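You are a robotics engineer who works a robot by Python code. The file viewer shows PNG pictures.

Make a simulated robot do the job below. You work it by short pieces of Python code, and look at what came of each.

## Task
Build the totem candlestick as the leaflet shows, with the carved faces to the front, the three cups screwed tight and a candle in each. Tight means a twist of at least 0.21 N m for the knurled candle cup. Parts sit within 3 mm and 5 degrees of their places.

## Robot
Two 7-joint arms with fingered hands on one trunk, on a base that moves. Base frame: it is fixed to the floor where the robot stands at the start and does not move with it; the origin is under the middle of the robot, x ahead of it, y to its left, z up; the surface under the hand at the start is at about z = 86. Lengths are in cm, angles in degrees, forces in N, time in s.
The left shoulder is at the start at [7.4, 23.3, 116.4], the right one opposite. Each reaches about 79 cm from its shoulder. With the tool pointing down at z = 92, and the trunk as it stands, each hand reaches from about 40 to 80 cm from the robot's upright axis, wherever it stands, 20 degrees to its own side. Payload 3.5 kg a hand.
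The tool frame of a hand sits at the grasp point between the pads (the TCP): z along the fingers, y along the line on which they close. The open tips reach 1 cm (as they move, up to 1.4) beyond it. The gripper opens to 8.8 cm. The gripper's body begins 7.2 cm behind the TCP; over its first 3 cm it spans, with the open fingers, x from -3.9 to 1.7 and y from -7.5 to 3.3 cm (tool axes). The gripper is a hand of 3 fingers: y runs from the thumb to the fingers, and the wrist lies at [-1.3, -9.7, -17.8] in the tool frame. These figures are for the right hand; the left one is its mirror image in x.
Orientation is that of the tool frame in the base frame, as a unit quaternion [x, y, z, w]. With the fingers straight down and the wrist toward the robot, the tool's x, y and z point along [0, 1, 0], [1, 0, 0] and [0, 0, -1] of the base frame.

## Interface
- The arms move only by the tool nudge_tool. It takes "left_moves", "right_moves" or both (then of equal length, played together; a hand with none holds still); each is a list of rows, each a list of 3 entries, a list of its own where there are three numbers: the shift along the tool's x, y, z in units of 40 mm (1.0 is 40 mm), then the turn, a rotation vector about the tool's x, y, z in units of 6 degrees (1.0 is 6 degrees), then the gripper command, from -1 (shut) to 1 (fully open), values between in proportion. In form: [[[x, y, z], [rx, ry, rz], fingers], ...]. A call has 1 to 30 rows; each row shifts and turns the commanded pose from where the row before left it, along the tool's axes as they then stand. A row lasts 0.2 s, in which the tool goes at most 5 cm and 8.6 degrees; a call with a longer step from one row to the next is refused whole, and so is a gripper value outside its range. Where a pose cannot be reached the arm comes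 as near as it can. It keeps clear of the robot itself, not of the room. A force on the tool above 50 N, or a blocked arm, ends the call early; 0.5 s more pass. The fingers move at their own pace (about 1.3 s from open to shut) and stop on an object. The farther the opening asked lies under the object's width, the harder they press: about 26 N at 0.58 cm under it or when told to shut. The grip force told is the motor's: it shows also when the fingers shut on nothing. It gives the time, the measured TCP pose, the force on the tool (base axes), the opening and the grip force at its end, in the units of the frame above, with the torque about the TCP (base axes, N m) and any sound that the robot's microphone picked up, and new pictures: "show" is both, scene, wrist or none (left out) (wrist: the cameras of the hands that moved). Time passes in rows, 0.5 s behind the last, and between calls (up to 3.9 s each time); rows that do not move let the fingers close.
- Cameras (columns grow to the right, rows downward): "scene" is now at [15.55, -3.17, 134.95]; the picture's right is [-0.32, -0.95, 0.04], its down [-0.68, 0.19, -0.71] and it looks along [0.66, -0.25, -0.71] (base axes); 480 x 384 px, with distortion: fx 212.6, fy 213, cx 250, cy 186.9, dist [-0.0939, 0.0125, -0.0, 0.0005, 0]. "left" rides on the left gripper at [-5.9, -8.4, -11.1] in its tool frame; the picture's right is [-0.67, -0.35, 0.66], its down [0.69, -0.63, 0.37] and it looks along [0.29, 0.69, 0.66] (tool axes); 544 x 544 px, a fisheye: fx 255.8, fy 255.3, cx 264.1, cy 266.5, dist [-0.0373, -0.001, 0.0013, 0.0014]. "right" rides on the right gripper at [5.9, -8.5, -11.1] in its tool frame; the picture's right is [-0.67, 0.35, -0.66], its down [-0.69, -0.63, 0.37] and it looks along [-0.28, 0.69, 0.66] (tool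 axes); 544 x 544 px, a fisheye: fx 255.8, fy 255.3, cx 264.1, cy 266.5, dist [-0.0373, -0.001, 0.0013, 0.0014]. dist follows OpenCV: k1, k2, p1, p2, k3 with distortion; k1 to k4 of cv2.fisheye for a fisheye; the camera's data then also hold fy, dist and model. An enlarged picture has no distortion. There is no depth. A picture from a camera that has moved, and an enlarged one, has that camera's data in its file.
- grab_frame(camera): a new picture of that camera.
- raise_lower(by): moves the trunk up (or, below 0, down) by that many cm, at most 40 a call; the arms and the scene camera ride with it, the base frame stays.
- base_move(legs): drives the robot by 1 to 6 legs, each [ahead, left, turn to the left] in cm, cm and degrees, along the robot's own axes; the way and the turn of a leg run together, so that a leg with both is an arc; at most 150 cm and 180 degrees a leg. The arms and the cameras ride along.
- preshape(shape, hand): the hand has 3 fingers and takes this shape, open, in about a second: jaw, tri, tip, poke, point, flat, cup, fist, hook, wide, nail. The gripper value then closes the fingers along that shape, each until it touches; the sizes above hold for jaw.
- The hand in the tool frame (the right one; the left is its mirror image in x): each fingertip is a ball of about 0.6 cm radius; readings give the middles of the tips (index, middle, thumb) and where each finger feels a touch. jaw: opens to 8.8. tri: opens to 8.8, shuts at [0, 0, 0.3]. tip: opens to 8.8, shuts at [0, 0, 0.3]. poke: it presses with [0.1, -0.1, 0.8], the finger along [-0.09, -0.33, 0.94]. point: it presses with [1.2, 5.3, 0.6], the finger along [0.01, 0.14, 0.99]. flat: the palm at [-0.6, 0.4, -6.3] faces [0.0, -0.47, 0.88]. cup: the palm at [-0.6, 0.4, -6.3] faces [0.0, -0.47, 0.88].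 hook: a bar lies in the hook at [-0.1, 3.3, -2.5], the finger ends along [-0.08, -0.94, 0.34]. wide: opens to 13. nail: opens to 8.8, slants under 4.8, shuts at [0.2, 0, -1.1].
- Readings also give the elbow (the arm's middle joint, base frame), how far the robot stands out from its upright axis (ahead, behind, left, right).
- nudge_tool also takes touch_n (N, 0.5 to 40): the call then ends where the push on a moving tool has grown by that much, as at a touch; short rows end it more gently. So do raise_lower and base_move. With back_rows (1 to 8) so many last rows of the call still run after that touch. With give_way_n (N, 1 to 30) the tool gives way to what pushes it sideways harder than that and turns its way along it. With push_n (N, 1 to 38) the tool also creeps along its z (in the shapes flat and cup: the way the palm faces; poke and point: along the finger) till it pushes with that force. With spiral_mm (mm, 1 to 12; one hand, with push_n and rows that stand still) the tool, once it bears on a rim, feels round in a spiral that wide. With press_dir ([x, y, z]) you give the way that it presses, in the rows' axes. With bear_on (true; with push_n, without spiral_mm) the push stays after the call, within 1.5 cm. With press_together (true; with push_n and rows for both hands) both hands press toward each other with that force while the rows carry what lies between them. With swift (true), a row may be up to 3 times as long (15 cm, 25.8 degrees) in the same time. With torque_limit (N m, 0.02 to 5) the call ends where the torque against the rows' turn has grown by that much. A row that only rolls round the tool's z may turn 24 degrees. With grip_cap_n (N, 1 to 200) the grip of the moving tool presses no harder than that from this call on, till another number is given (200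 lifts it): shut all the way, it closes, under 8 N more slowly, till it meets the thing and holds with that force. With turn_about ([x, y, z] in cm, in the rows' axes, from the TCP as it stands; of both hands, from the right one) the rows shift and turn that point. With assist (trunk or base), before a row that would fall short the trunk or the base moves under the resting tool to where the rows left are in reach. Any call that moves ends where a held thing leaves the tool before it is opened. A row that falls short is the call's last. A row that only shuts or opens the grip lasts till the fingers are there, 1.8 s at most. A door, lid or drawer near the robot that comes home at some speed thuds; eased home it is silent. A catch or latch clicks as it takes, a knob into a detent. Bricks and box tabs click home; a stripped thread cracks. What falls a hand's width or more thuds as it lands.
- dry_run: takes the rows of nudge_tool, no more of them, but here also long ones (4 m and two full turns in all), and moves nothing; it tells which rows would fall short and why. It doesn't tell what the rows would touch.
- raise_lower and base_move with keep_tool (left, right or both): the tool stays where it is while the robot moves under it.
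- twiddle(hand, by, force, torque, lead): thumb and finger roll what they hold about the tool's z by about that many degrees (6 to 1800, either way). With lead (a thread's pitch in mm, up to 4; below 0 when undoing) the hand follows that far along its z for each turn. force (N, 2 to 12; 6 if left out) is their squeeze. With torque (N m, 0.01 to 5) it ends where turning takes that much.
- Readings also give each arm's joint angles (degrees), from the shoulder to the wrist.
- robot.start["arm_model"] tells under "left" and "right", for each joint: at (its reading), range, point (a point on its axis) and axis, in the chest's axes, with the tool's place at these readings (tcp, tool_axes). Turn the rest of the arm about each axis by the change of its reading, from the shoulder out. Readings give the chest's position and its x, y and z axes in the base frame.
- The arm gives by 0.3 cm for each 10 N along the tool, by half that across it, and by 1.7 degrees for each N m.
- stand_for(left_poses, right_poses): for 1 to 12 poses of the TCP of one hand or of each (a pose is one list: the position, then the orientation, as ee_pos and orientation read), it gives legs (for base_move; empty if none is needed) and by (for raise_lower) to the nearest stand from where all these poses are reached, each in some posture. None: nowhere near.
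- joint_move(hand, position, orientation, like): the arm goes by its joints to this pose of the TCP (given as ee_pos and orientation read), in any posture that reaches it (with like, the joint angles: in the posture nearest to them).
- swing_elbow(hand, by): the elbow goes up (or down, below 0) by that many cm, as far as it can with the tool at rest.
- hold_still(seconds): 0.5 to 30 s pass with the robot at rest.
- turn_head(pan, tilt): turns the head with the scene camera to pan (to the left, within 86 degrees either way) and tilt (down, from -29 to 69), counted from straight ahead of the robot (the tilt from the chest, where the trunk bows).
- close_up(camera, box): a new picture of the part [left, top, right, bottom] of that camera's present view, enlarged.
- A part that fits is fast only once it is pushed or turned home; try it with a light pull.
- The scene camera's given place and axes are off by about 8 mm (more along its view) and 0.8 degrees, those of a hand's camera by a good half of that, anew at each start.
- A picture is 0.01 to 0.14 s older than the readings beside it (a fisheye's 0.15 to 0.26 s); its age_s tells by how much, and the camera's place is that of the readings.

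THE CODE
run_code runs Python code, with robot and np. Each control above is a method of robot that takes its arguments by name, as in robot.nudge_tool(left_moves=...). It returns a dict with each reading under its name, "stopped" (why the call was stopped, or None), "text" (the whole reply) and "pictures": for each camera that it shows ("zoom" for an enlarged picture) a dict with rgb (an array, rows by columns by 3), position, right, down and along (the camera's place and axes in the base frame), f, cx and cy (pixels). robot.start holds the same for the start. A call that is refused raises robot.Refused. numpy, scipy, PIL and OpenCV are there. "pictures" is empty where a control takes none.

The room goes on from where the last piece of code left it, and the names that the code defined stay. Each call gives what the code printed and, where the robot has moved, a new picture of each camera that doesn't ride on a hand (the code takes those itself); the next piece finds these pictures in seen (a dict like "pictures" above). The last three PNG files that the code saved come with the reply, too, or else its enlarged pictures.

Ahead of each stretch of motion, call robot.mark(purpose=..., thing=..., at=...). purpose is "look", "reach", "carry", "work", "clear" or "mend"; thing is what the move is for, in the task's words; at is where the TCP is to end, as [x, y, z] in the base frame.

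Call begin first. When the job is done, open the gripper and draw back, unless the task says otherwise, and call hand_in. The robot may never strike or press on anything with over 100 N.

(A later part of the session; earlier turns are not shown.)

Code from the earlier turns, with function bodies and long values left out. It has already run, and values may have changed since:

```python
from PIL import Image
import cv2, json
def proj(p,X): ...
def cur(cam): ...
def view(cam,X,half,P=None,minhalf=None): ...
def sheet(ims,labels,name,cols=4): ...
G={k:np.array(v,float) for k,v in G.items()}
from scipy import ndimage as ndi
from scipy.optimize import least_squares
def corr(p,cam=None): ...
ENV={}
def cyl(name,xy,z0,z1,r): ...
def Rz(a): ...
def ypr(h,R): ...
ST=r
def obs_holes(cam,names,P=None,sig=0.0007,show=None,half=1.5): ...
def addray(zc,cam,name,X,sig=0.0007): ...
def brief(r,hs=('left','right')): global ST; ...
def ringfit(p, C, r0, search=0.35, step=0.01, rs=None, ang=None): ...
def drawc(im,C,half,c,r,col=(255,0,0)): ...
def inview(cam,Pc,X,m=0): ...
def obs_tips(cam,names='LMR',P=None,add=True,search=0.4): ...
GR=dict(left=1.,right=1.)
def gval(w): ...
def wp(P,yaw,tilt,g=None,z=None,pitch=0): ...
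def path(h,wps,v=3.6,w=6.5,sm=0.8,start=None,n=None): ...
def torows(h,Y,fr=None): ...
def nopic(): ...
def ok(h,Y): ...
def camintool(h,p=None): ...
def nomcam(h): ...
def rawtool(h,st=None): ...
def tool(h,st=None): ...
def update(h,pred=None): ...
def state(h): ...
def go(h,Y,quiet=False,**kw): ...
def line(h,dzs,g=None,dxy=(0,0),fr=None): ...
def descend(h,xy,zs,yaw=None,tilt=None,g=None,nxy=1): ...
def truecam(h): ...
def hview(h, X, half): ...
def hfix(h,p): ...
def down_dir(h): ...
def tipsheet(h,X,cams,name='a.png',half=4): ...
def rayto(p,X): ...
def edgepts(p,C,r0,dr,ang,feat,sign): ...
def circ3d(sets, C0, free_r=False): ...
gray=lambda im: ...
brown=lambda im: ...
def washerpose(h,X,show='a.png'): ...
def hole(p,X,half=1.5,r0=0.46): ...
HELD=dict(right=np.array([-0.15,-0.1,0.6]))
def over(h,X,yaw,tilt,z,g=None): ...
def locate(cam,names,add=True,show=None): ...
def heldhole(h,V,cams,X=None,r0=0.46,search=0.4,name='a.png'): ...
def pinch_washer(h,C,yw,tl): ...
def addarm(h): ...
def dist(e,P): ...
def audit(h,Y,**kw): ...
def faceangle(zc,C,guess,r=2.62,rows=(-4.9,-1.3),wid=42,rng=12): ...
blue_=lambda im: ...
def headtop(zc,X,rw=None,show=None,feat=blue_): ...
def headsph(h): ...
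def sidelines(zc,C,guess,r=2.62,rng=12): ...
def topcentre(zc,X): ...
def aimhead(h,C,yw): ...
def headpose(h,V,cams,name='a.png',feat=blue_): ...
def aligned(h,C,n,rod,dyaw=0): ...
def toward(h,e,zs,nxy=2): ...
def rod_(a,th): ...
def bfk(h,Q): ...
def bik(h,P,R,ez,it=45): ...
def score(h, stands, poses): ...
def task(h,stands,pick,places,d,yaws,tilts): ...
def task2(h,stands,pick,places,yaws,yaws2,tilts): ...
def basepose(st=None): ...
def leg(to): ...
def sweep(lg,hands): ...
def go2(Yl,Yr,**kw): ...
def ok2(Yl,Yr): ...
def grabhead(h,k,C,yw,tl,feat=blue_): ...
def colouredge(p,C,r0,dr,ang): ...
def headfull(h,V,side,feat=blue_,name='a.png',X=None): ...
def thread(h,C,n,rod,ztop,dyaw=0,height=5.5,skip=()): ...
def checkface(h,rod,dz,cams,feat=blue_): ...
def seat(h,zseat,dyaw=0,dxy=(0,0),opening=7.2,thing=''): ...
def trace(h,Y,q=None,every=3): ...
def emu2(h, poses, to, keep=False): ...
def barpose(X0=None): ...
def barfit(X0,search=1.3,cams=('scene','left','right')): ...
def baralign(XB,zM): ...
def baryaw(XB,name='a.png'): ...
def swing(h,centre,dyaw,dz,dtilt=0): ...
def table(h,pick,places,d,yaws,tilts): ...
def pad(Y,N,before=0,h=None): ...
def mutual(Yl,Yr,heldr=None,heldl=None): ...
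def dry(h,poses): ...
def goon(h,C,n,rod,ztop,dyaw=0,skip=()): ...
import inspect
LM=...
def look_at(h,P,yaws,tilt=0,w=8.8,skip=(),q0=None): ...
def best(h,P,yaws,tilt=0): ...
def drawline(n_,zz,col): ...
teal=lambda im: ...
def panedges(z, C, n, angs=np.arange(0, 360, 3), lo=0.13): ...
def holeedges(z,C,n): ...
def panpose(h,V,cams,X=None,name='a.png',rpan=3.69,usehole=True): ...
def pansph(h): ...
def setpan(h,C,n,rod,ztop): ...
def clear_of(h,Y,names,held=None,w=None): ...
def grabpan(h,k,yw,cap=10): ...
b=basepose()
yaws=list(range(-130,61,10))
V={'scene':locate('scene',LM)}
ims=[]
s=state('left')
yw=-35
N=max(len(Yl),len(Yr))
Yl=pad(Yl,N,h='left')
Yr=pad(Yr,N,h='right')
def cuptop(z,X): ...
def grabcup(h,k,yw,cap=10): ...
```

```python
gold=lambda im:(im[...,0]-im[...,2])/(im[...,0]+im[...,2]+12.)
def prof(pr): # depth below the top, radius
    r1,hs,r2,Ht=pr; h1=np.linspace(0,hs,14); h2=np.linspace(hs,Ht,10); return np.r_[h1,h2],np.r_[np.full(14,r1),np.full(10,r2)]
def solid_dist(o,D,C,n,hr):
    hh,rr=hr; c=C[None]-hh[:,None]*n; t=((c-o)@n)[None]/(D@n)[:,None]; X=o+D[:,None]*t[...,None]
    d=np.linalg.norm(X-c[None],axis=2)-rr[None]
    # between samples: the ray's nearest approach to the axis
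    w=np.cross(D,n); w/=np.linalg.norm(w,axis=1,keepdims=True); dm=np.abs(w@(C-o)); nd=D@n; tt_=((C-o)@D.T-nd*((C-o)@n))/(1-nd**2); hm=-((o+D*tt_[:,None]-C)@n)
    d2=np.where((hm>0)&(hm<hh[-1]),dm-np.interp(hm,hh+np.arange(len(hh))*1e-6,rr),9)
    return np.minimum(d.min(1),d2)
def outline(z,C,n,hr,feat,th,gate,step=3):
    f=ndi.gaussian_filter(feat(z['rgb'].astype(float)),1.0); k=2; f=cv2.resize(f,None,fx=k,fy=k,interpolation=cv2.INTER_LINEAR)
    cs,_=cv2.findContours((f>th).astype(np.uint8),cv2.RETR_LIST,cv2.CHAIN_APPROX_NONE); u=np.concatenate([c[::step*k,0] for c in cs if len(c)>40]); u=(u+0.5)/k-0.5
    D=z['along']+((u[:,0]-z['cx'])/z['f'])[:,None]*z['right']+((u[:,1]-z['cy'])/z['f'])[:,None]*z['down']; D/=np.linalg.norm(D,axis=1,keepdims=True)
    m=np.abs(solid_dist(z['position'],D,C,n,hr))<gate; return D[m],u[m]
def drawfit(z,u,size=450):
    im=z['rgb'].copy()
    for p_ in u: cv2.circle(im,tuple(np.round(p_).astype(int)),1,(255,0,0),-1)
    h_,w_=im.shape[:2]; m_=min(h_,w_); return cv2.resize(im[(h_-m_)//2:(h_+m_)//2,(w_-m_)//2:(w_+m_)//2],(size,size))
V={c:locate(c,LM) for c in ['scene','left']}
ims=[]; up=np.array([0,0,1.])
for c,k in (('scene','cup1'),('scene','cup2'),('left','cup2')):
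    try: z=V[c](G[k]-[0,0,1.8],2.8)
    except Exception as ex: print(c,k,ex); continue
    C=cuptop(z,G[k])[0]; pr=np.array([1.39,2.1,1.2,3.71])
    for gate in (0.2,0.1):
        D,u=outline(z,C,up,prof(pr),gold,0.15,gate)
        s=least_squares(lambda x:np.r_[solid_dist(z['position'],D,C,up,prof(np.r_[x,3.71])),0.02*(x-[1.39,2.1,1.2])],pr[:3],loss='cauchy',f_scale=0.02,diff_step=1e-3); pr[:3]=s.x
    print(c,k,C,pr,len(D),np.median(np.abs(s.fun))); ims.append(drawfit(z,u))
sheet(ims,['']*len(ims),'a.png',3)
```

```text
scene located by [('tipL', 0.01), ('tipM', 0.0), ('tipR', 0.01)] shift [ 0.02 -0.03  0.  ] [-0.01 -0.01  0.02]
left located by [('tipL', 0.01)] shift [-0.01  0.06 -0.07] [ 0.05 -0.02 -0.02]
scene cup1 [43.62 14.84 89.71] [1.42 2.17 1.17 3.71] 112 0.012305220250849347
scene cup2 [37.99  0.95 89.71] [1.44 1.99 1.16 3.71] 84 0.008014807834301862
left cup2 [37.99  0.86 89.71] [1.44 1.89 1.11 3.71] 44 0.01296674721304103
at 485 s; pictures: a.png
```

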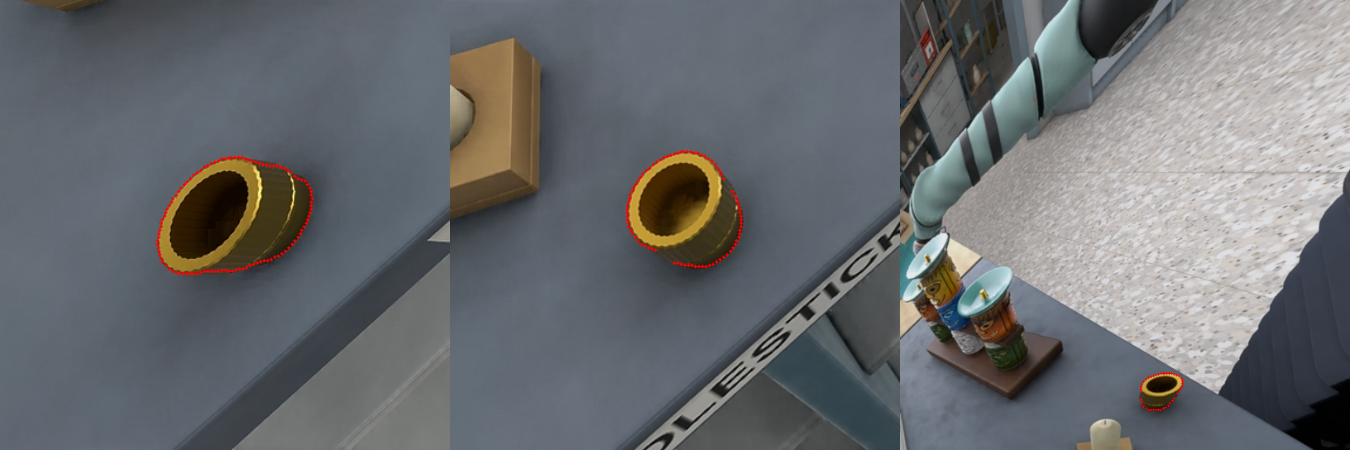

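```python
CUP=np.array([1.415,2.15,1.16,3.71])
def cuppose(h,V,cams,X=None,name='a.png',n=None):
    P,R=tool(h); C=P+R@HELD[h] if X is None else np.array(X,float); n=np.array([0,0,1.]) if n is None else n; hr=prof(CUP)
    zs={c:V[c](C-[0,0,1.8],3.0) for c in cams}
    if h in cams: 
        C=cuptop(zs[h],C)[0]
    for gate in (0.35,0.2,0.1,0.07):
        E={c:outline(zs[c],C,n,hr,gold,0.17,gate) for c in cams}
        if h in cams:
            C2,r2,sc=ringfit(zs[h],C,1.087,0.2); a=np.radians(np.arange(0,360,15)); ring=C2+r2*np.c_[np.cos(a),np.sin(a),0*a]
        def f(x):
            n=np.array([x[3],x[4],1.]); n/=np.linalg.norm(n); out=[]
            for i,c in enumerate(cams):
                if len(E[c][0]): out.append((solid_dist(zs[c]['position'],E[c][0],x[:3],n,hr)-x[5+i])*(1 if c==h else 0.9))
            if h in cams:
                o=zs[h]['position']; d=ring-o; out.append(np.linalg.norm(o+d*(((x[:3]-o)@n)/(d@n))[:,None]-x[:3],axis=1)-1.087)
            return np.r_[np.concatenate(out),x[5:]*1.0,x[3:5]*0.1]
        s=least_squares(f,np.r_[C,n[:2]/n[2],np.zeros(len(cams))],loss='cauchy',f_scale=0.02,x_scale=np.r_[1,1,1,.3,.3,np.ones(len(cams))]); C=s.x[:3]; n=np.r_[s.x[3:5],1]; n/=np.linalg.norm(n)
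    sheet([drawfit(zs[c],E[c][1]) for c in cams],cams,name,3)
    print('top',C,'tilt',np.degrees(np.arctan(s.x[3:5])),'bottom',C-3.71*n,'res',round(np.median(np.abs(s.fun)),4),s.x[5:],{c:len(E[c][0]) for c in cams},'in tool',R.T@(C-P),R.T@n); return C,n
def cupsph(h): c=HELD[h]; return np.array([[*(c+[0,0,d]),1.45] for d in (0.7,1.7,2.6)])
HV=lambda h:{h:lambda X,half:hview(h,X,half)}
C,n=cuppose('right',HV('right'),['right'],name='b.png')
s=state('right'); yw=8; e=over('right',G['tipR'],yw,0,z=106.7)
Y=path('right',[wp(s[:2],s[3],0,z=91),wp([30.5,-51],s[3]+8,0,z=100),wp([33,-45],-10,0,z=108),wp(np.array(e[:2])+[-0.4,-0.6],yw,0,z=108.6),e],v=[1.4,3,3.2,2.6,1.5])
audit('right',Y,held=cupsph('right'),w=3.4,dry=False)
robot.mark(purpose='carry',thing='candle cup',at=[float(e[0]),float(e[1]),105.8])
if ok('right',Y):
    r=go('right',Y)
    V={c:locate(c,LM) for c in ['scene','right','left']}
    C,n=cuppose('right',V,['right','scene']); print('off',C-3.71*n-G['tipR'])
```

```text
top [ 30.34 -53.81  89.75] tilt [ 0.28 -0.02] bottom [ 30.33 -53.81  86.04] res 0.0084 [-0.02] {'right': 170} in tool [ 0.3  -0.13 -0.81] [-0. -0. -1.]
right 15 rows; end q [ 84.  33. -36.  59. 112. -98.   2.] e 0.0 elbow [  5. -29. 114.] [(0.5, 'held', 'panR', 14), (0.5, 'held', 'rodR', 14), (1.9, 'held', 'stackR', 14), (2.9, 'fing', 'panR', 14), (3.5, 'fing', 'rodR', 14), (4.3, 'fing', 'stackR', 14)]
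t 488.7 stopped: None
  > right joints allow a turn about the tool's z of: [140.0, -30.0]
right [ 37.66 -38.79 106.89] ypr [ 8.35 -0.35 -0.3 ] F [-0.3, -0.1, 0.5] T [0.01, 0.01, 0.02] w 2.33 9.9 q [83.9, 33.5, -34.9, 61.5, 111.7, -98.3, 2.8] elb [4.14, -28.85, 113.73]
    {'right_touch': [[0.11, 1.24, 0.3], None, [0.07, -1.58, 0.15]]}
chest [10.53, 16.98, 115.42] base [9.6, 17.9, -56.4] trunk [-23.1, 22.4]
   est [ 37.69 -38.89 106.78] off target [-0.    0.08  0.08] [ 0.23 -0.24 -0.21]
scene located by [('tipL', 0.01), ('tipM', 0.01)] shift [ 0.01 -0.02  0.01] [-0.02 -0.01  0.01]
right located by [('tipM', 0.0)] shift [-0.01  0.12  0.05] [ 0.02 -0.01  0.02]
left located by [('tipL', 0.01)] shift [-0.01  0.05 -0.07] [ 0.05 -0.02 -0.02]
top [ 37.56 -38.44 107.58] tilt [-0.42  3.35] bottom [ 37.59 -38.66 103.87] res 0.0159 [-0.01  0.01] {'right': 196, 'scene': 76} in tool [ 0.46 -0.06 -0.8 ] [ 0.05  0.   -1.  ]
off [0.03 0.07 1.01]
at 489 s; pictures: scene, b.png, a.png
```

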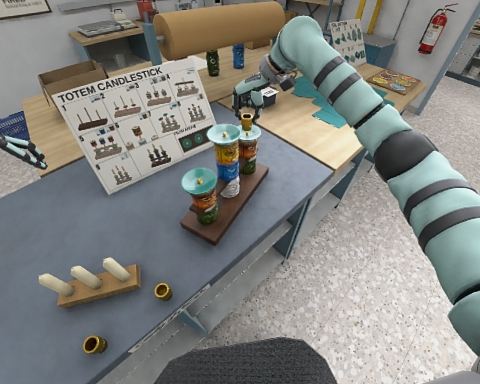

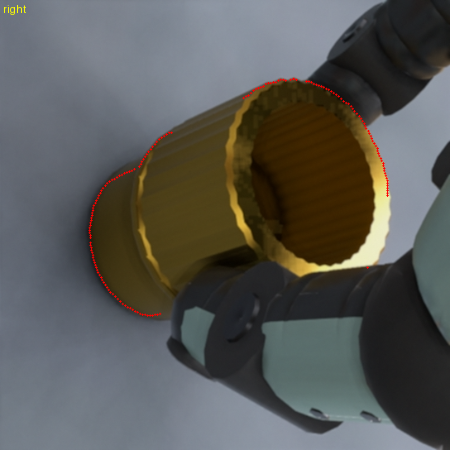

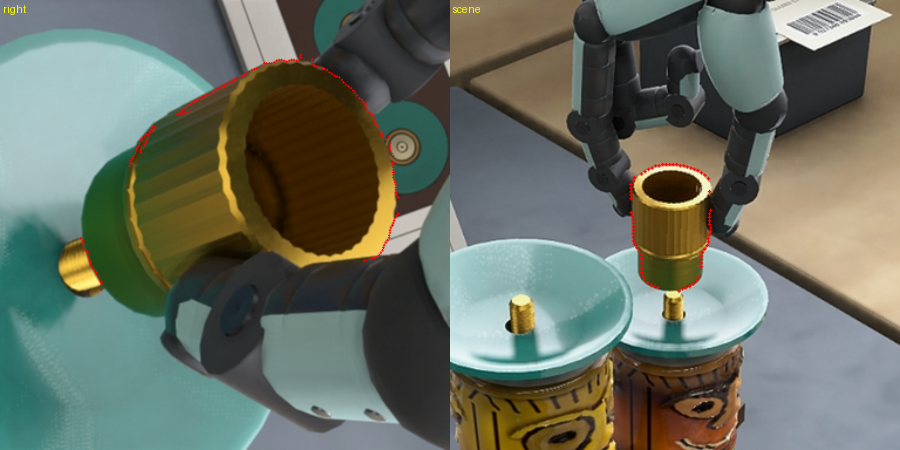

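```python
gold=lambda im:((im[...,0]+im[...,1])/2-im[...,2])/((im[...,0]+im[...,1])/2+im[...,2]+12.)
src=inspect.getsource(cuppose).replace('gold,0.17','gold,0.12'); exec(src)
C1,n1=cuppose('right',V,['right'],name='b.png')
C,n=cuppose('right',V,['right','scene']); print('off',C-3.71*n-G['tipR'])
print(ST['right_fingertips'])
```

```text
top [ 36.13 -37.64 109.13] tilt [-4.37 -0.27] bottom [ 36.41 -37.63 105.43] res 0.0258 [0.03] {'right': 87} in tool [ 1.44 -1.36 -2.37] [ 0.   -0.07 -1.  ]
top [ 37.58 -38.46 107.55] tilt [-0.93  2.45] bottom [ 37.64 -38.62 103.84] res 0.0126 [-0.    0.01] {'right': 215, 'scene': 78} in tool [ 0.43 -0.05 -0.77] [ 0.04 -0.01 -1.  ]
off [0.08 0.1  0.98]
[[0.04, 1.55, 0.3], [-0.67, -0.14, -4.91], [-0.03, -1.96, 0.22]]
at 489 s; pictures: b.png, a.png
```

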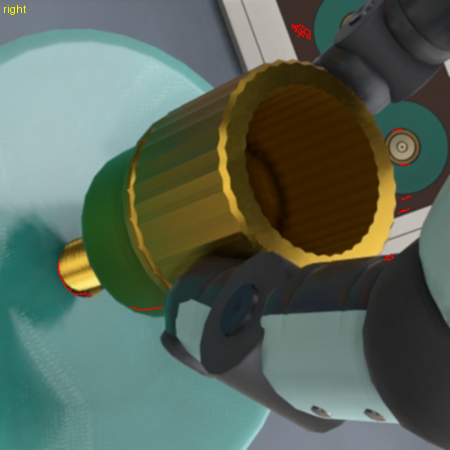

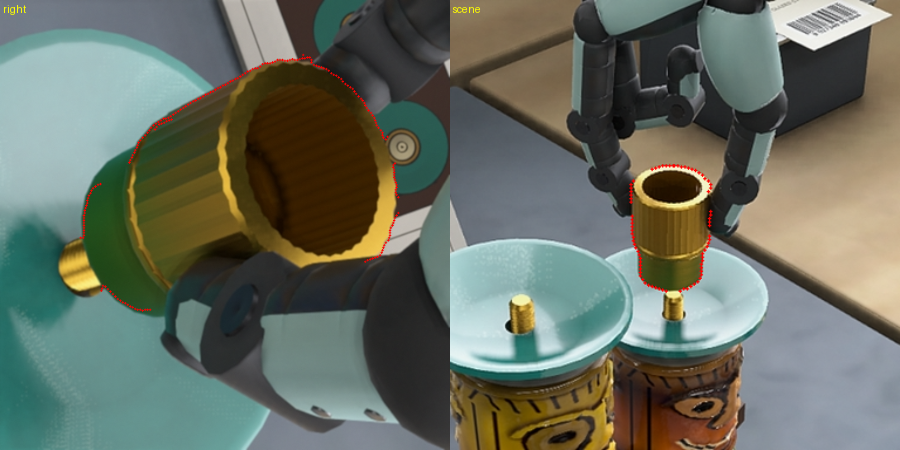

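```python
def ringpts(C,n,r,hh,N=72):
    e1=np.cross([0,1,0],n); e1/=np.linalg.norm(e1); e2=np.cross(n,e1); a=np.linspace(0,2*np.pi,N,endpoint=False); return C-hh*n+r*(np.cos(a)[:,None]*e1+np.sin(a)[:,None]*e2)
def overlay(z,items,size=640):
    im=z['rgb']; h_,w_=im.shape[:2]; m_=min(h_,w_); k=size/m_; im=cv2.resize(im,None,fx=k,fy=k,interpolation=cv2.INTER_CUBIC)
    for pts,col in items:
        for u in (proj(z,pts)+0.5)*k-0.5: cv2.circle(im,tuple(np.round(u*4).astype(int)),4,col,-1,cv2.LINE_AA,2)
    h_,w_=im.shape[:2]; return np.ascontiguousarray(im[(h_-size)//2:(h_-size)//2+size,(w_-size)//2:(w_-size)//2+size])
def cupitems(C,n,rod):
    return [(ringpts(C,n,r,hh),(255,0,0)) for r,hh in ((1.087,0),(1.4,0),(1.4,2.15),(1.16,3.71))]+[(ringpts(G[rod],up,r,hh,24),(0,0,255)) for r,hh in ((0.295,0),(0.38,0.1),(0.38,0.95))]
sheet([overlay(V[c](C-[0,0,2.4],3.3),cupitems(C,n,'tipR')) for c in ('right','scene')],['',''],'a.png')
```

```text
at 489 s; pictures: a.png
```

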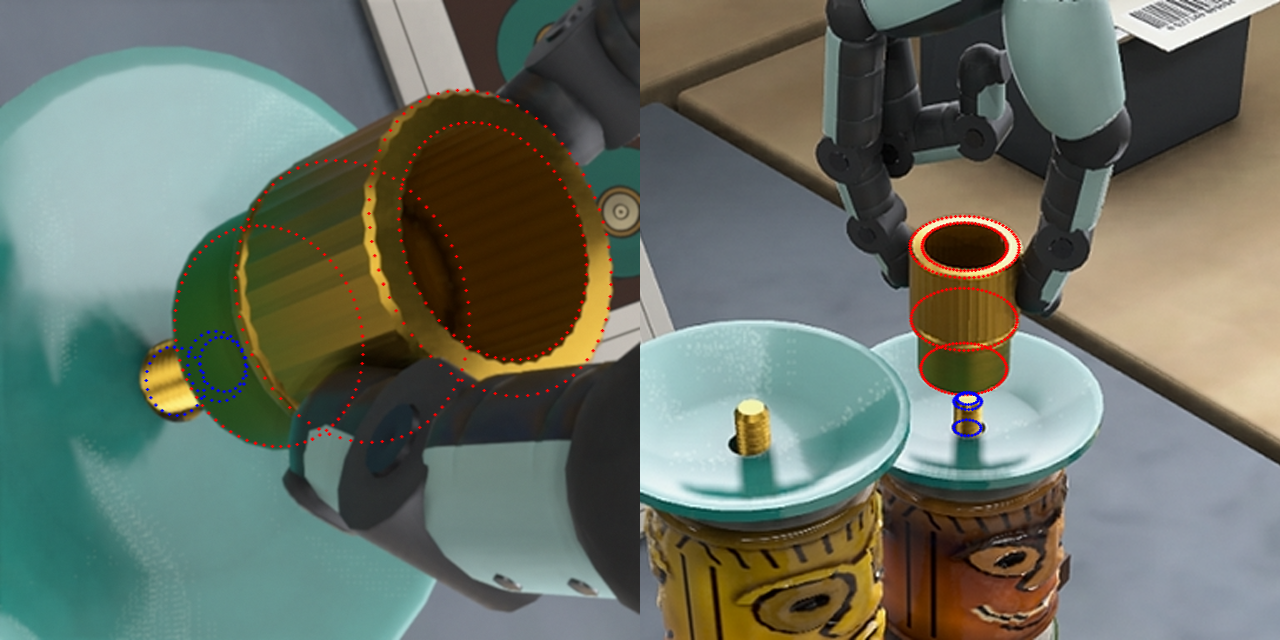

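```python
def setcup(h,C,n,rod):
    e=aligned(h,C,n,G[rod]); zc_=e[2]-(C[2]-3.71-G[rod][2]); print('aligned',e)
    zs=[z for z in zc_+np.array([0.7,0.4,0.2,0.05,-0.1,-0.25,-0.4,-0.55,-0.7]) if z<e[2]-0.05]
    Y=toward(h,e,zs)
    if not ok(h,Y): return False
    r=go(h,Y,touch_n=3); z=tool(h)[0][2]; print('z',z,'tip contact',zc_)
    return r
P,R=tool('right'); HELD['right']=R.T@(C-P); NT=R.T@n
r=setcup('right',C,n,'tipR')
V={c:locate(c,LM) for c in ['scene','right']}
P,R=tool('right'); C,n=cuppose('right',V,['right','scene'],n=R@NT); print('off',C-3.71*n-G['tipR'])
sheet([overlay(V[c](C-[0,0,2.4],3.3),cupitems(C,n,'tipR')) for c in ('right','scene')],['',''],'a.png')
```

```text
aligned [ 37.66 -39.12 106.76   8.22   2.31   0.36  -1.  ]
t 491.0 stopped: stopped in row 9 (right hand): the force on the tool changed by as much as was asked; the commanded pose now lies on the row's line, as far along as the tool got
  > right joints allow a turn about the tool's z of: [140.0, -20.0]
  > stopped in row 9 (right hand): the force on the tool changed by as much as was asked; the commanded pose now lies on the row's line, as far along as the tool got
right [ 37.72 -39.05 105.3 ] ypr [8.44 2.36 0.07] F [-1.3, -0.1, -1.2] T [-0.01, -0.04, 0.01] w 2.22 9.8 q [83.6, 32.2, -34.8, 57.5, 113.0, -98.8, 1.1] elb [4.9, -28.6, 113.07]
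    {'right_touch': [[0.05, 1.17, 0.27], None, [0.23, -1.58, 0.12]]}
chest [10.49, 16.99, 115.42] base [9.6, 17.9, -56.5] trunk [-23.1, 22.4]
   est [ 37.67 -39.04 105.29] off target [0.02 0.08 0.21] [ 0.18  0.09 -0.26]
z 105.29358546439137 tip contact 105.78607095785844
scene located by [('tipL', 0.01), ('tipM', 0.01)] shift [ 0.01 -0.02  0.01] [-0.02 -0.    0.01]
right located by [('tipL', 0.01), ('tipM', 0.01)] shift [ 0.07 -0.04  0.04] [-0.03 -0.01 -0.  ]
top [ 37.52 -38.7  106.05] tilt [0.03 0.28] bottom [ 37.52 -38.71 102.34] res 0.0117 [-0.01  0.  ] {'right': 239, 'scene': 73} in tool [ 0.39 -0.11 -0.74] [ 0.05 -0.   -1.  ]
off [-0.04  0.01 -0.53]
at 491 s; pictures: scene, a.png
```

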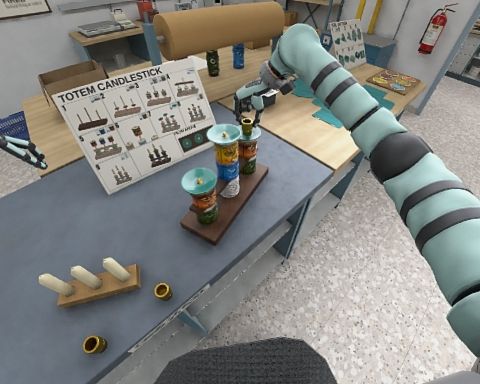

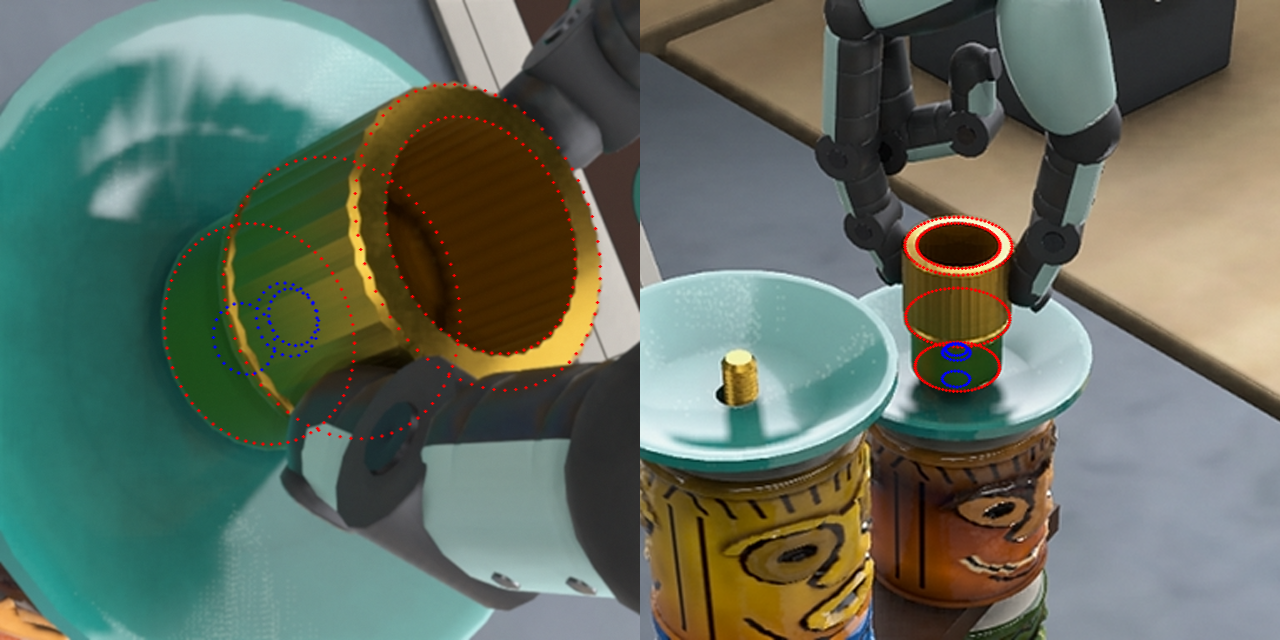

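```python
robot.mark(purpose='work',thing='candle cup',at=[37.6,-38.7,104.9])
def centre(h,C,yaw=None,w=3.7,dz=0):
    s=state(h); yaw=s[3] if yaw is None else yaw; e=s.copy(); e[3:6]=[yaw,0,0]; e[:2]=C[:2]+(Rz(yaw)@np.array([0.06,0,0]))[:2]; e[2]+=dz; e[6]=gval(w)
    o=s.copy(); o[6]=gval(w); return np.array([o,e])
Y=centre('right',C)
if ok('right',Y):
    r=go('right',Y)
    r=robot.twiddle(hand='right',by=720,force=6,torque=0.1,lead=1.25); print(r['text'][:900]); brief(r,['right']); update('right')
    V={c:locate(c,LM) for c in ['scene','right']}
    C,n=cuppose('right',V,['right','scene'],X=C-[0,0,0.2]); print('off',C-3.71*n-G['tipR'])
    sheet([overlay(V[c](C-[0,0,2.4],3.3),cupitems(C,n,'tipR')) for c in ('right','scene')],['',''],'a.png')
```

```text
t 492.6 stopped: None
  > right joints allow a turn about the tool's z of: [140.0, -30.0]
right [ 37.57 -38.6  105.24] ypr [ 8.35 -0.14  0.33] F [-0.3, -0.1, -0.2] T [-0.02, 0.03, -0.01] w 3.55 0.1 q [82.5, 33.2, -35.3, 62.0, 110.7, -97.6, 2.4] elb [3.91, -29.05, 112.91]
chest [10.51, 16.99, 115.42] base [9.6, 17.9, -56.4] trunk [-23.1, 22.4]
   est [ 37.61 -38.69 105.26] off target [ 0.03 -0.   -0.03] [-0.03 -0.11  0.28]
clock: 534.8
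left_ee_pos: [62.89, 1.11, 110.78]
left_orientation: [0.999, -0.052, -0.001, 0.0]
left_wrist_force: [0.8, -0.1, -0.3]
left_mean force: [0.04, -0.08, 0.06]
left_wrist_torque: [0.02, 0.02, -0.02]
left_gripper_width: 8.64
left_gripper_force: 0.0
left_shape: jaw
left_fingertips: [[-0.46, 4.73, 0.35], [0.92, 5.01, 0.25], [-0.03, -5.11, 0.11]]
left_joint angles: [86.7, 111.0, -67.9, 114.7, 139.1, -67.0, 2.2]
left_elbow: [58.34, 38.91, 126.52]
right_ee_pos: [37.68, -38.6, 105.03]
right_orientation: [0.654, 0.756, -0.003, -0.001]
right_wrist_force: [-0.7, 0.1, 0.5]
right_mean force: [0.61, 0.53, -0.01]
right_wrist_torque: [-0.02, 0.02, -0.02]
right_gripper_width: 2.72
right_gripper_force: 0.0
right_shape: tip
right_fingertips: [[0.62, 2.12, 0.37], [-0.7, -0.31, -4.23], [-0.69, -2.27, 0.24]]
right_joint angles: [82.2, 33.2, -35.3, 62.1, 110.6, -97.4, 2.3]
right_elbow: [3.96, -29.07, 
t 534.8 stopped: None
  > fingers rolled: 719.0
  > strokes: 20
right [ 37.68 -38.6  105.03] ypr [ 8.28 -0.14  0.34] F [-0.7, 0.1, 0.5] T [-0.02, 0.02, -0.02] w 2.72 0.0 q [82.2, 33.2, -35.3, 62.1, 110.6, -97.4, 2.3] elb [3.96, -29.07, 112.86]
    {'right_mean force': [0.61, 0.53, -0.01]}
chest [10.53, 16.98, 115.42] base [9.6, 17.9, -56.5] trunk [-23.1, 22.4]
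scene located by [('tipL', 0.01), ('tipM', 0.01)] shift [ 0.01 -0.02  0.01] [-0.02 -0.    0.01]
right located by [('tipL', 0.0), ('tipM', 0.01)] shift [ 0.12 -0.02  0.15] [-0.   -0.03 -0.01]
top [ 37.54 -38.7  105.69] tilt [-0.21  0.18] bottom [ 37.56 -38.72 101.98] res 0.0144 [ 0.01 -0.01] {'right': 253, 'scene': 79} in tool [-0.06 -0.06 -0.71] [ 0.   -0.01 -1.  ]
off [ 0.    0.01 -0.89]
at 535 s; pictures: scene, a.png
```

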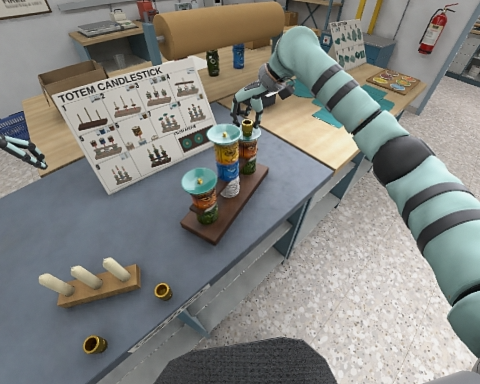

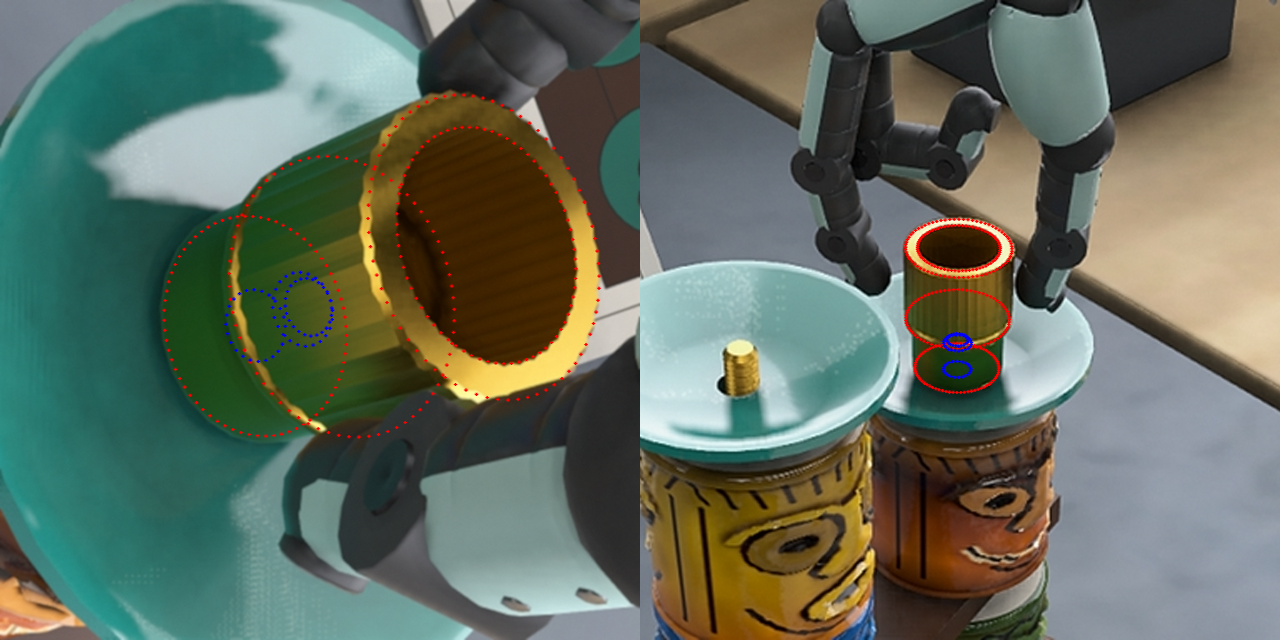

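```python
print([l for l in r['text'].split('\n') if not l.startswith(('left_','right_'))])
def turnrows(h,deg,step,pitch=0.17,g=-1):
    s=state(h); N=int(round(abs(deg)/step)); Y=[]
    for i in range(1,N+1):
        y=s.copy(); y[3]-=deg*i/N; y[2]-=pitch*deg*i/N/360; y[6]=g; Y.append(y)
    return np.array(Y)
def roll(h,deg,step,pitch=0.17,**kw):
    N=int(round(abs(deg)/step)); rows=[[[0,0,pitch*deg/N/360/4],[0,0,deg/N/6],-1] for _ in range(N)]
    t=robot.dry_run(**{h+'_moves':rows})['text']
    if not t.startswith('every row'): print('DRY',t[:300]); return None
    y0=state(h)[3]; r=robot.nudge_tool(**{h+'_moves':rows},**kw); GR[h]=-1; brief(r,[h]); update(h); print('   turned',round((y0-state(h)[3]+180)%360-180,1)); return r
GR['right']=gval(3.2)
Y=turnrows('right',108,6); audit('right',Y,w=3,skip=('panR','rodR','stackR'))
r=go('right',line('right',[0]*3,g=-1),grip_cap_n=200)
if r['right_gripper_force']>15:
    r=roll('right',108,6,torque_limit=0.12)
nopic()
```

```text
['clock: 534.8', 'trunk travel left (down, up): [-23.1, 22.4]', 'robot x, y, heading: [9.6, 17.9, -56.5]', 'stands out: [66.1, 24.8, 59.4, 38.1]', 'chest position: [10.53, 16.98, 115.42]', 'chest axes: [[0.5401, -0.8305, -0.1364], [0.8382, 0.5454, -0.0011], [0.0753, -0.1137, 0.9907]]', 'head pan, tilt: [-8.0, 40.1]', 'fingers rolled: 719.0', 'strokes: 20']
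right 18 rows; end q [  97.   27.  -64.   66.   98. -131.  141.] e 0.0 elbow [ 10. -27. 118.] [(1.9, 'body', 'panM', 15), (1.9, 'fing', 'panM', 15), (3.2, 'fing', 'stackM', 15), (3.3, 'body', 'stackM', 15), (5.2, 'body', 'rodM', 15), (5.2, 'fing', 'rodM', 15)]
    every row is in reach
right fingertips at the last pose, as now bent (base frame): [[37.5, -40.9, 104.7], [36.9, -38.3, 109.2], [37.6, -36.4, 104.8]]
t 536.3 stopped: None
  > right joints allow a turn about the tool's z of: [140.0, -30.0]
right [ 37.67 -38.58 105.01] ypr [ 8.35 -0.14  0.33] F [-0.9, 0.3, 0.3] T [0.0, 0.0, 0.02] w 1.87 25.9 q [82.2, 33.2, -35.3, 62.1, 110.6, -97.4, 2.3] elb [3.96, -29.07, 112.86]
    {'right_mean force': [0.3, 0.01, -0.08], 'right_touch': [[-0.07, 1.22, 0.33], None, [0.02, -1.57, 0.21]]}
chest [10.53, 17.0, 115.42] base [9.6, 17.9, -56.5] trunk [-23.1, 22.4]
   est [ 37.58 -38.63 104.96] off target [-0.    0.01 -0.01] [0.04 0.   0.  ]
t 540.3 stopped: None
  > right joints allow a turn about the tool's z of: [40.0, -140.0]
right [ 37.48 -38.77 104.95] ypr [-100.1    -0.32   -0.26] F [0.5, -4.5, -0.7] T [-0.01, 0.0, 0.02] w 1.87 25.7 q [97.4, 28.1, -64.4, 67.2, 99.6, -132.2, 142.6] elb [9.57, -26.74, 118.67]
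    {'right_touch': [[-0.04, 1.29, 0.28], None, [-0.16, -1.49, 0.2]]}
chest [10.69, 16.99, 115.39] base [9.6, 17.89, -56.5] trunk [-23.1, 22.4]
   turned 108.4
at 540 s; pictures: scene, none.png
```

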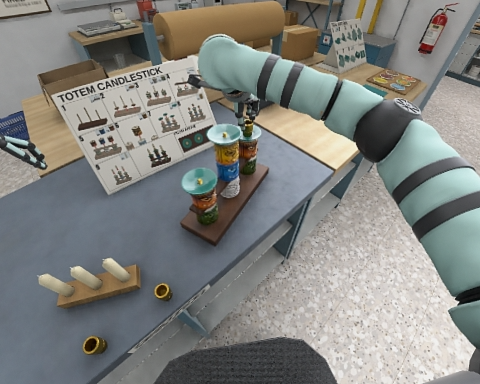

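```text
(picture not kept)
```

```python
V={c:locate(c,LM) for c in ['scene','right']}
try:
    C,n=cuppose('right',V,['right','scene'],X=np.r_[G['tipR'][:2],105.65]); print('off',C-3.71*n-G['tipR'])
except Exception as ex: print(ex)
sheet([overlay(V[c](C-[0,0,2.4],3.3),cupitems(C,n,'tipR')) for c in ('right','scene')],['',''],'a.png')
Image.fromarray(cv2.resize(V['right'](np.r_[G['tipR'][:2],102.2],1.6)['rgb'],(600,600))).save('b.png')
```

```text
scene located by [('tipL', 0.01), ('tipM', 0.01)] shift [ 0.02 -0.03  0.01] [-0.02 -0.    0.01]
right located by [('tipM', 0.01)] shift [-0.23  0.11  0.24] [ 0.02  0.04 -0.  ]
top [ 37.21 -38.88 105.84] tilt [ 0.18 -0.49] bottom [ 37.2  -38.84 102.13] res 0.0109 [ 0.02 -0.  ] {'right': 232, 'scene': 7} in tool [-0.32  0.13 -0.8 ] [-0.    0.01 -1.  ]
off [-0.36 -0.12 -0.74]
at 540 s; pictures: a.png, b.png
```

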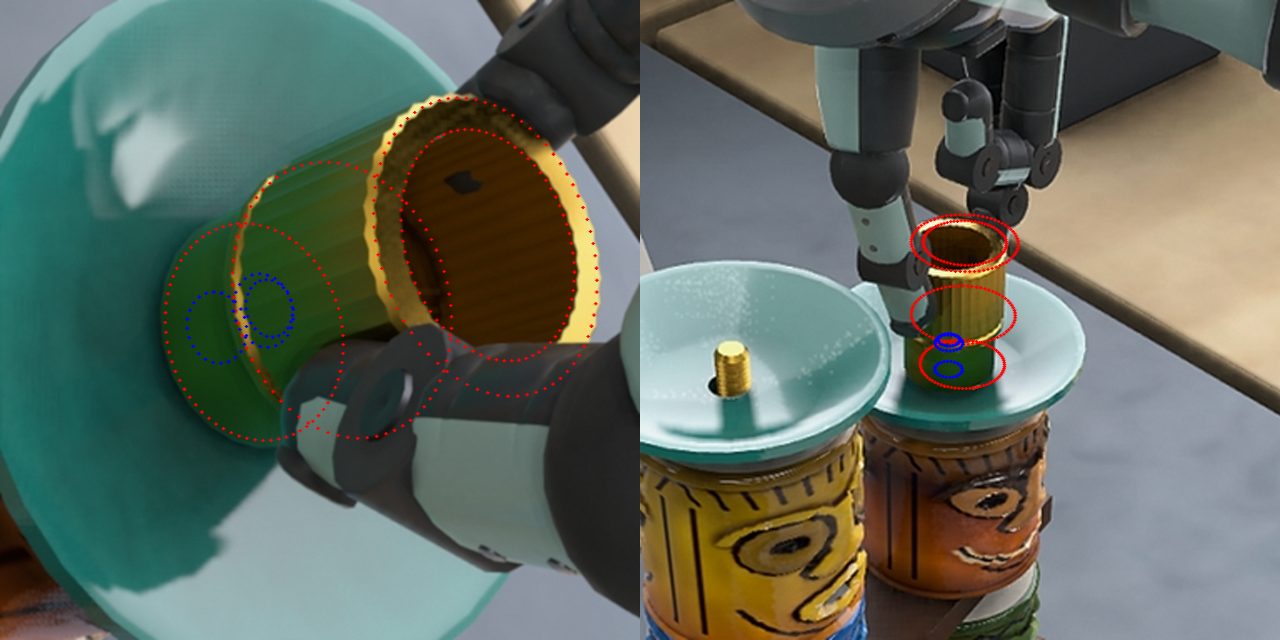

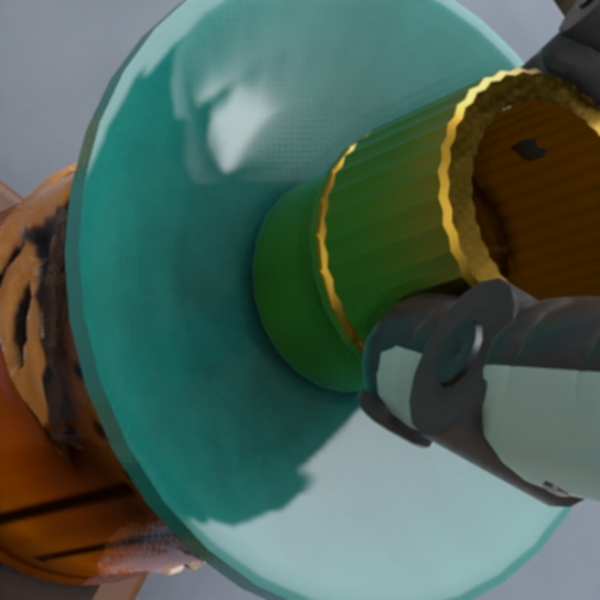

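```python
def cupheight(rod,z0,V=None):
    V=V or {'scene':locate('scene',LM,add=False)}; X=np.r_[G[rod][:2],z0]; z=V['scene'](X,2.2); out=[]
    for r0 in (1.087,1.39):
        C,r_,sc=ringfit(z,X,r0,0.5); o,d=rayto(z,C); t=((X-o)[:2]@d[:2])/(d[:2]@d[:2]); p_=o+t*d; out.append((round(p_[2],3),round(float(np.linalg.norm(p_[:2]-X[:2])),3),round(r_,3),round(sc,1)))
    print('cup top z, side error, r, score',out); return out[0][0]
cupheight('tipR',105.65,V)
def back(h,rod,yaw,w=4.0,dz=0):
    # open, then swing the hand back about the cup's axis
    s=state(h); o=s.copy(); o[6]=gval(w); r=go(h,np.array([o]))
    deg=yaw-s[3]; N=int(np.ceil(abs(deg)/18)); P,R=tool(h); c=R.T@(np.r_[G[rod][:2],P[2]]-P)
    rows=[[[0,0,0],[0,0,-deg/N/6],gval(w)] for _ in range(N)]
    t=robot.dry_run(**{h+'_moves':rows})['text']
    if not t.startswith('every row'): print('DRY',t[:300]); return None
    r=robot.nudge_tool(**{h+'_moves':rows}); brief(r,[h]); update(h); return r
def stroke(h,deg,step,limit,about=None):
    r=go(h,line(h,[0]*2,g=-1),grip_cap_n=200)
    if r[h+'_gripper_force']<15: return None
    t=r[h+'_touch']; c=(np.array(t[0])+np.array(t[2]))/2; print('pinch centre',c)
    return roll(h,deg,step,torque_limit=limit,turn_about=[0,float(c[1]),0])
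r=back('right','tipR',10)
if r and not r['stopped']:
    r=stroke('right',108,6,0.12)
    cupheight('tipR',105.65)
nopic()
```

```text
cup top z, side error, r, score [(np.float64(105.667), 0.029, np.float64(1.076), np.float64(3.9)), (np.float64(105.666), 0.007, np.float64(1.387), np.float64(3.3))]
t 542.6 stopped: None
  > right joints allow a turn about the tool's z of: [40.0, -140.0]
right [ 37.44 -38.77 104.91] ypr [-100.1    -0.32   -0.26] F [-0.1, -0.6, -0.3] T [0.02, -0.02, -0.01] w 4.06 0.0 q [97.3, 27.9, -64.3, 66.7, 99.2, -131.8, 142.0] elb [9.24, -26.46, 118.44]
    {'right_mean force': [0.62, -0.32, -0.38]}
chest [10.6, 17.06, 115.32] base [9.6, 17.9, -56.5] trunk [-23.1, 22.4]
   est [ 37.52 -38.8  105.01] off target [-0.02  0.   -0.02] [ 0.02 -0.02  0.  ]
t 544.6 stopped: None
  > right joints allow a turn about the tool's z of: [150.0, -30.0]
right [ 37.61 -38.68 105.27] ypr [10.23  0.16 -0.01] F [-1.1, 0.2, 0.0] T [0.0, 0.01, 0.01] w 3.98 0.1 q [82.7, 33.6, -36.1, 61.2, 112.9, -97.1, -0.1] elb [4.2, -28.78, 113.11]
chest [10.55, 17.05, 115.33] base [9.6, 17.9, -56.5] trunk [-23.1, 22.4]
t 546.1 stopped: None
  > right joints allow a turn about the tool's z of: [150.0, -30.0]
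right [ 37.61 -38.68 105.23] ypr [10.23  0.32 -0.03] F [0.1, 0.6, 0.7] T [0.0, 0.01, -0.01] w 2.21 20.7 q [82.7, 33.6, -36.2, 61.2, 112.8, -97.1, 0.0] elb [4.2, -28.78, 113.11]
    {'right_mean force': [-0.08, -0.02, -0.02], 'right_touch': [[-0.03, 1.26, 0.33], None, [-0.03, -1.69, 0.23]]}
chest [10.57, 17.05, 115.32] base [9.6, 17.9, -56.5] trunk [-23.1, 22.4]
   est [ 37.57 -38.67 105.22] off target [-0.01 -0.03 -0.01] [-0.05  0.    0.02]
pinch centre [-0.03 -0.21  0.28]
t 550.1 stopped: None
  > right joints allow a turn about the tool's z of: [40.0, -140.0]
right [ 37.4  -38.89 105.09] ypr [-97.68   0.01  -0.11] F [3.6, 0.2, 0.3] T [0.01, -0.03, 0.0] w 2.04 26.3 q [97.4, 29.7, -65.0, 68.9, 98.8, -129.1, 139.3] elb [8.84, -27.25, 119.15]
    {'right_touch': [[0.04, 1.36, 0.32], None, [-0.02, -1.5, 0.15]]}
chest [10.83, 17.05, 115.44] base [9.61, 17.9, -56.5] trunk [-23.1, 22.4]
   turned 107.9
scene located by [('tipL', 0.01), ('tipM', 0.0)] shift [ 0.02 -0.03  0.01] [-0.02 -0.01 -0.  ]
cup top z, side error, r, score [(np.float64(105.63), 0.034, np.float64(1.07), np.float64(3.6)), (np.float64(105.634), 0.006, np.float64(1.388), np.float64(3.2))]
at 550 s; pictures: scene, none.png
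```

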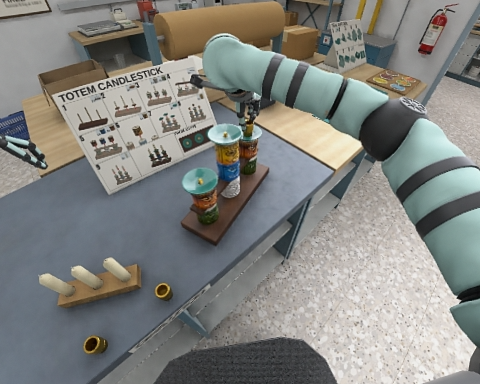

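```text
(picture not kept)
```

```python
r=back('right','tipR',10,dz=0)
if r and not r['stopped']:
    r=stroke('right',108,6,0.12)
    cupheight('tipR',105.6)
nopic()
```

```text
t 551.6 stopped: None
  > right joints allow a turn about the tool's z of: [40.0, -140.0]
right [ 37.32 -38.98 105.09] ypr [-97.8   -0.11  -0.01] F [0.3, -0.5, 0.8] T [-0.02, -0.01, 0.03] w 4.05 0.1 q [97.4, 29.5, -65.0, 68.5, 98.6, -129.1, 139.1] elb [8.75, -27.2, 118.83]
    {'right_mean force': [1.39, 0.39, -0.31]}
chest [10.53, 17.09, 115.4] base [9.6, 17.9, -56.5] trunk [-23.1, 22.4]
   est [ 37.37 -38.94 105.08] off target [-0.05 -0.01  0.01] [-0.06 -0.08 -0.01]
t 553.5 stopped: None
  > right joints allow a turn about the tool's z of: [150.0, -30.0]
right [ 37.35 -38.95 105.12] ypr [10.07 -0.07  0.09] F [-0.4, 0.7, -0.3] T [0.0, 0.02, -0.03] w 4.09 0.0 q [83.0, 34.4, -37.3, 61.3, 113.5, -96.4, -0.5] elb [3.69, -29.23, 113.56]
chest [10.52, 17.06, 115.4] base [9.6, 17.9, -56.5] trunk [-23.1, 22.4]
t 555.1 stopped: None
  > right joints allow a turn about the tool's z of: [150.0, -30.0]
right [ 37.35 -39.01 105.14] ypr [ 9.98 -0.15  0.18] F [0.3, -0.8, 0.2] T [-0.01, 0.04, 0.03] w 2.54 15.3 q [83.0, 34.4, -37.4, 61.2, 113.4, -96.4, -0.4] elb [3.54, -29.03, 113.34]
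    {'right_mean force': [0.36, -0.14, 0.21], 'right_touch': [[-0.04, 1.61, 0.32], None, [0.16, -1.3, 0.24]]}
chest [10.53, 17.01, 115.46] base [9.6, 17.9, -56.5] trunk [-23.1, 22.4]
   est [ 37.35 -38.97 105.11] off target [ 0.02 -0.05 -0.02] [-0.14 -0.04  0.07]
pinch centre [0.06 0.16 0.28]
t 559.2 stopped: None
  > right joints allow a turn about the tool's z of: [40.0, -140.0]
right [ 37.42 -38.64 105.16] ypr [-98.02   0.     0.  ] F [-7.2, 3.5, 0.1] T [0.0, 0.02, 0.05] w 2.04 26.2 q [97.3, 28.7, -64.8, 67.7, 98.3, -129.2, 139.3] elb [8.89, -26.8, 118.75]
    {'right_touch': [[-0.01, 1.51, 0.32], None, [-0.02, -1.26, 0.23]]}
chest [10.45, 17.17, 115.4] base [9.6, 17.9, -56.5] trunk [-23.1, 22.4]
   turned 107.9
scene located by [('tipL', 0.01), ('tipM', 0.03)] shift [-0.14 -0.02 -0.05] [ 0.03  0.05 -0.1 ]
cup top z, side error, r, score [(np.float64(105.574), 0.066, np.float64(1.053), np.float64(3.7)), (np.float64(105.548), 0.122, np.float64(1.37), np.float64(2.9))]
at 559 s; pictures: scene, none.png
```

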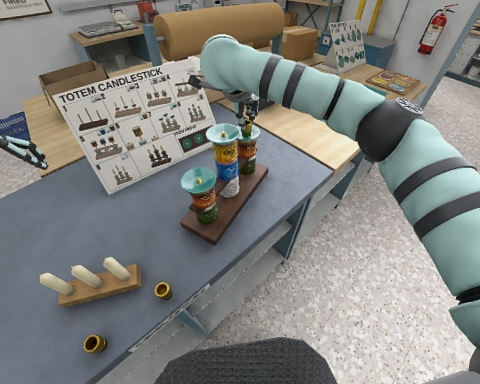

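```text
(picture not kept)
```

```python
r=go('right',line('right',[0],g=gval(4.2)))
SC=np.array([0.017,-0.027,0.005])
def sview(X,half):
    z=corr(view('scene',X,half,corr(cur('scene'),'scene')),'scene'); z['position']=z['position']+SC; return z
def totem():
    for k in ('cup1','cup2'):
        if k in ENV: C,r_,sc=ringfit(sview(G[k],2.5),G[k],1.087,0.4); print(k,C-G[k],round(r_,3),round(sc,1))
    for k in ('tipL','tipM'):
        C,r_,sc=ringfit(sview(G[k],1.2),G[k],0.295,0.5); print(k,C-G[k],round(r_,3),round(sc,1))
totem()
X=np.r_[G['tipR'][:2],105.6]; print(ringfit(sview(X,2.2),X,1.39,0.5))
z=sview(np.r_[G['tipM'][:2],92],19); im=cv2.resize(z['rgb'],None,fx=2,fy=2)
for k in ('c1','c2','c3','c4'): cv2.circle(im,tuple(np.round(proj(z,G[k][None])[0]*2+0.5).astype(int)),2,(255,0,0),-1)
Image.fromarray(im).save('a.png')
```

```text
t 561.1 stopped: None
  > right joints allow a turn about the tool's z of: [40.0, -140.0]
right [ 37.52 -38.78 105.19] ypr [-97.8   -0.23  -0.02] F [0.7, -0.2, -0.4] T [-0.04, -0.01, 0.01] w 4.23 0.0 q [97.3, 28.9, -64.8, 68.1, 98.5, -129.4, 139.4] elb [8.92, -26.98, 119.08]
    {'right_mean force': [-2.79, 1.53, -0.12]}
chest [10.66, 17.17, 115.4] base [9.61, 17.9, -56.5] trunk [-23.1, 22.3]
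   est [ 37.48 -38.74 105.14] off target [ 0.05 -0.06 -0.01] [ 0.09 -0.11  0.05]
cup1 [-0.01  0.02  0.  ] 1.094 5.6
cup2 [-0.01  0.03  0.  ] 1.094 5.2
tipL [-0.    0.02  0.  ] 0.296 4.3
tipM [-0.01  0.01  0.  ] 0.298 4.2
(array([ 37.54, -38.69, 105.6 ]), np.float64(1.394840277840695), np.float64(4.10442068621143))
at 561 s; pictures: scene, a.png
```

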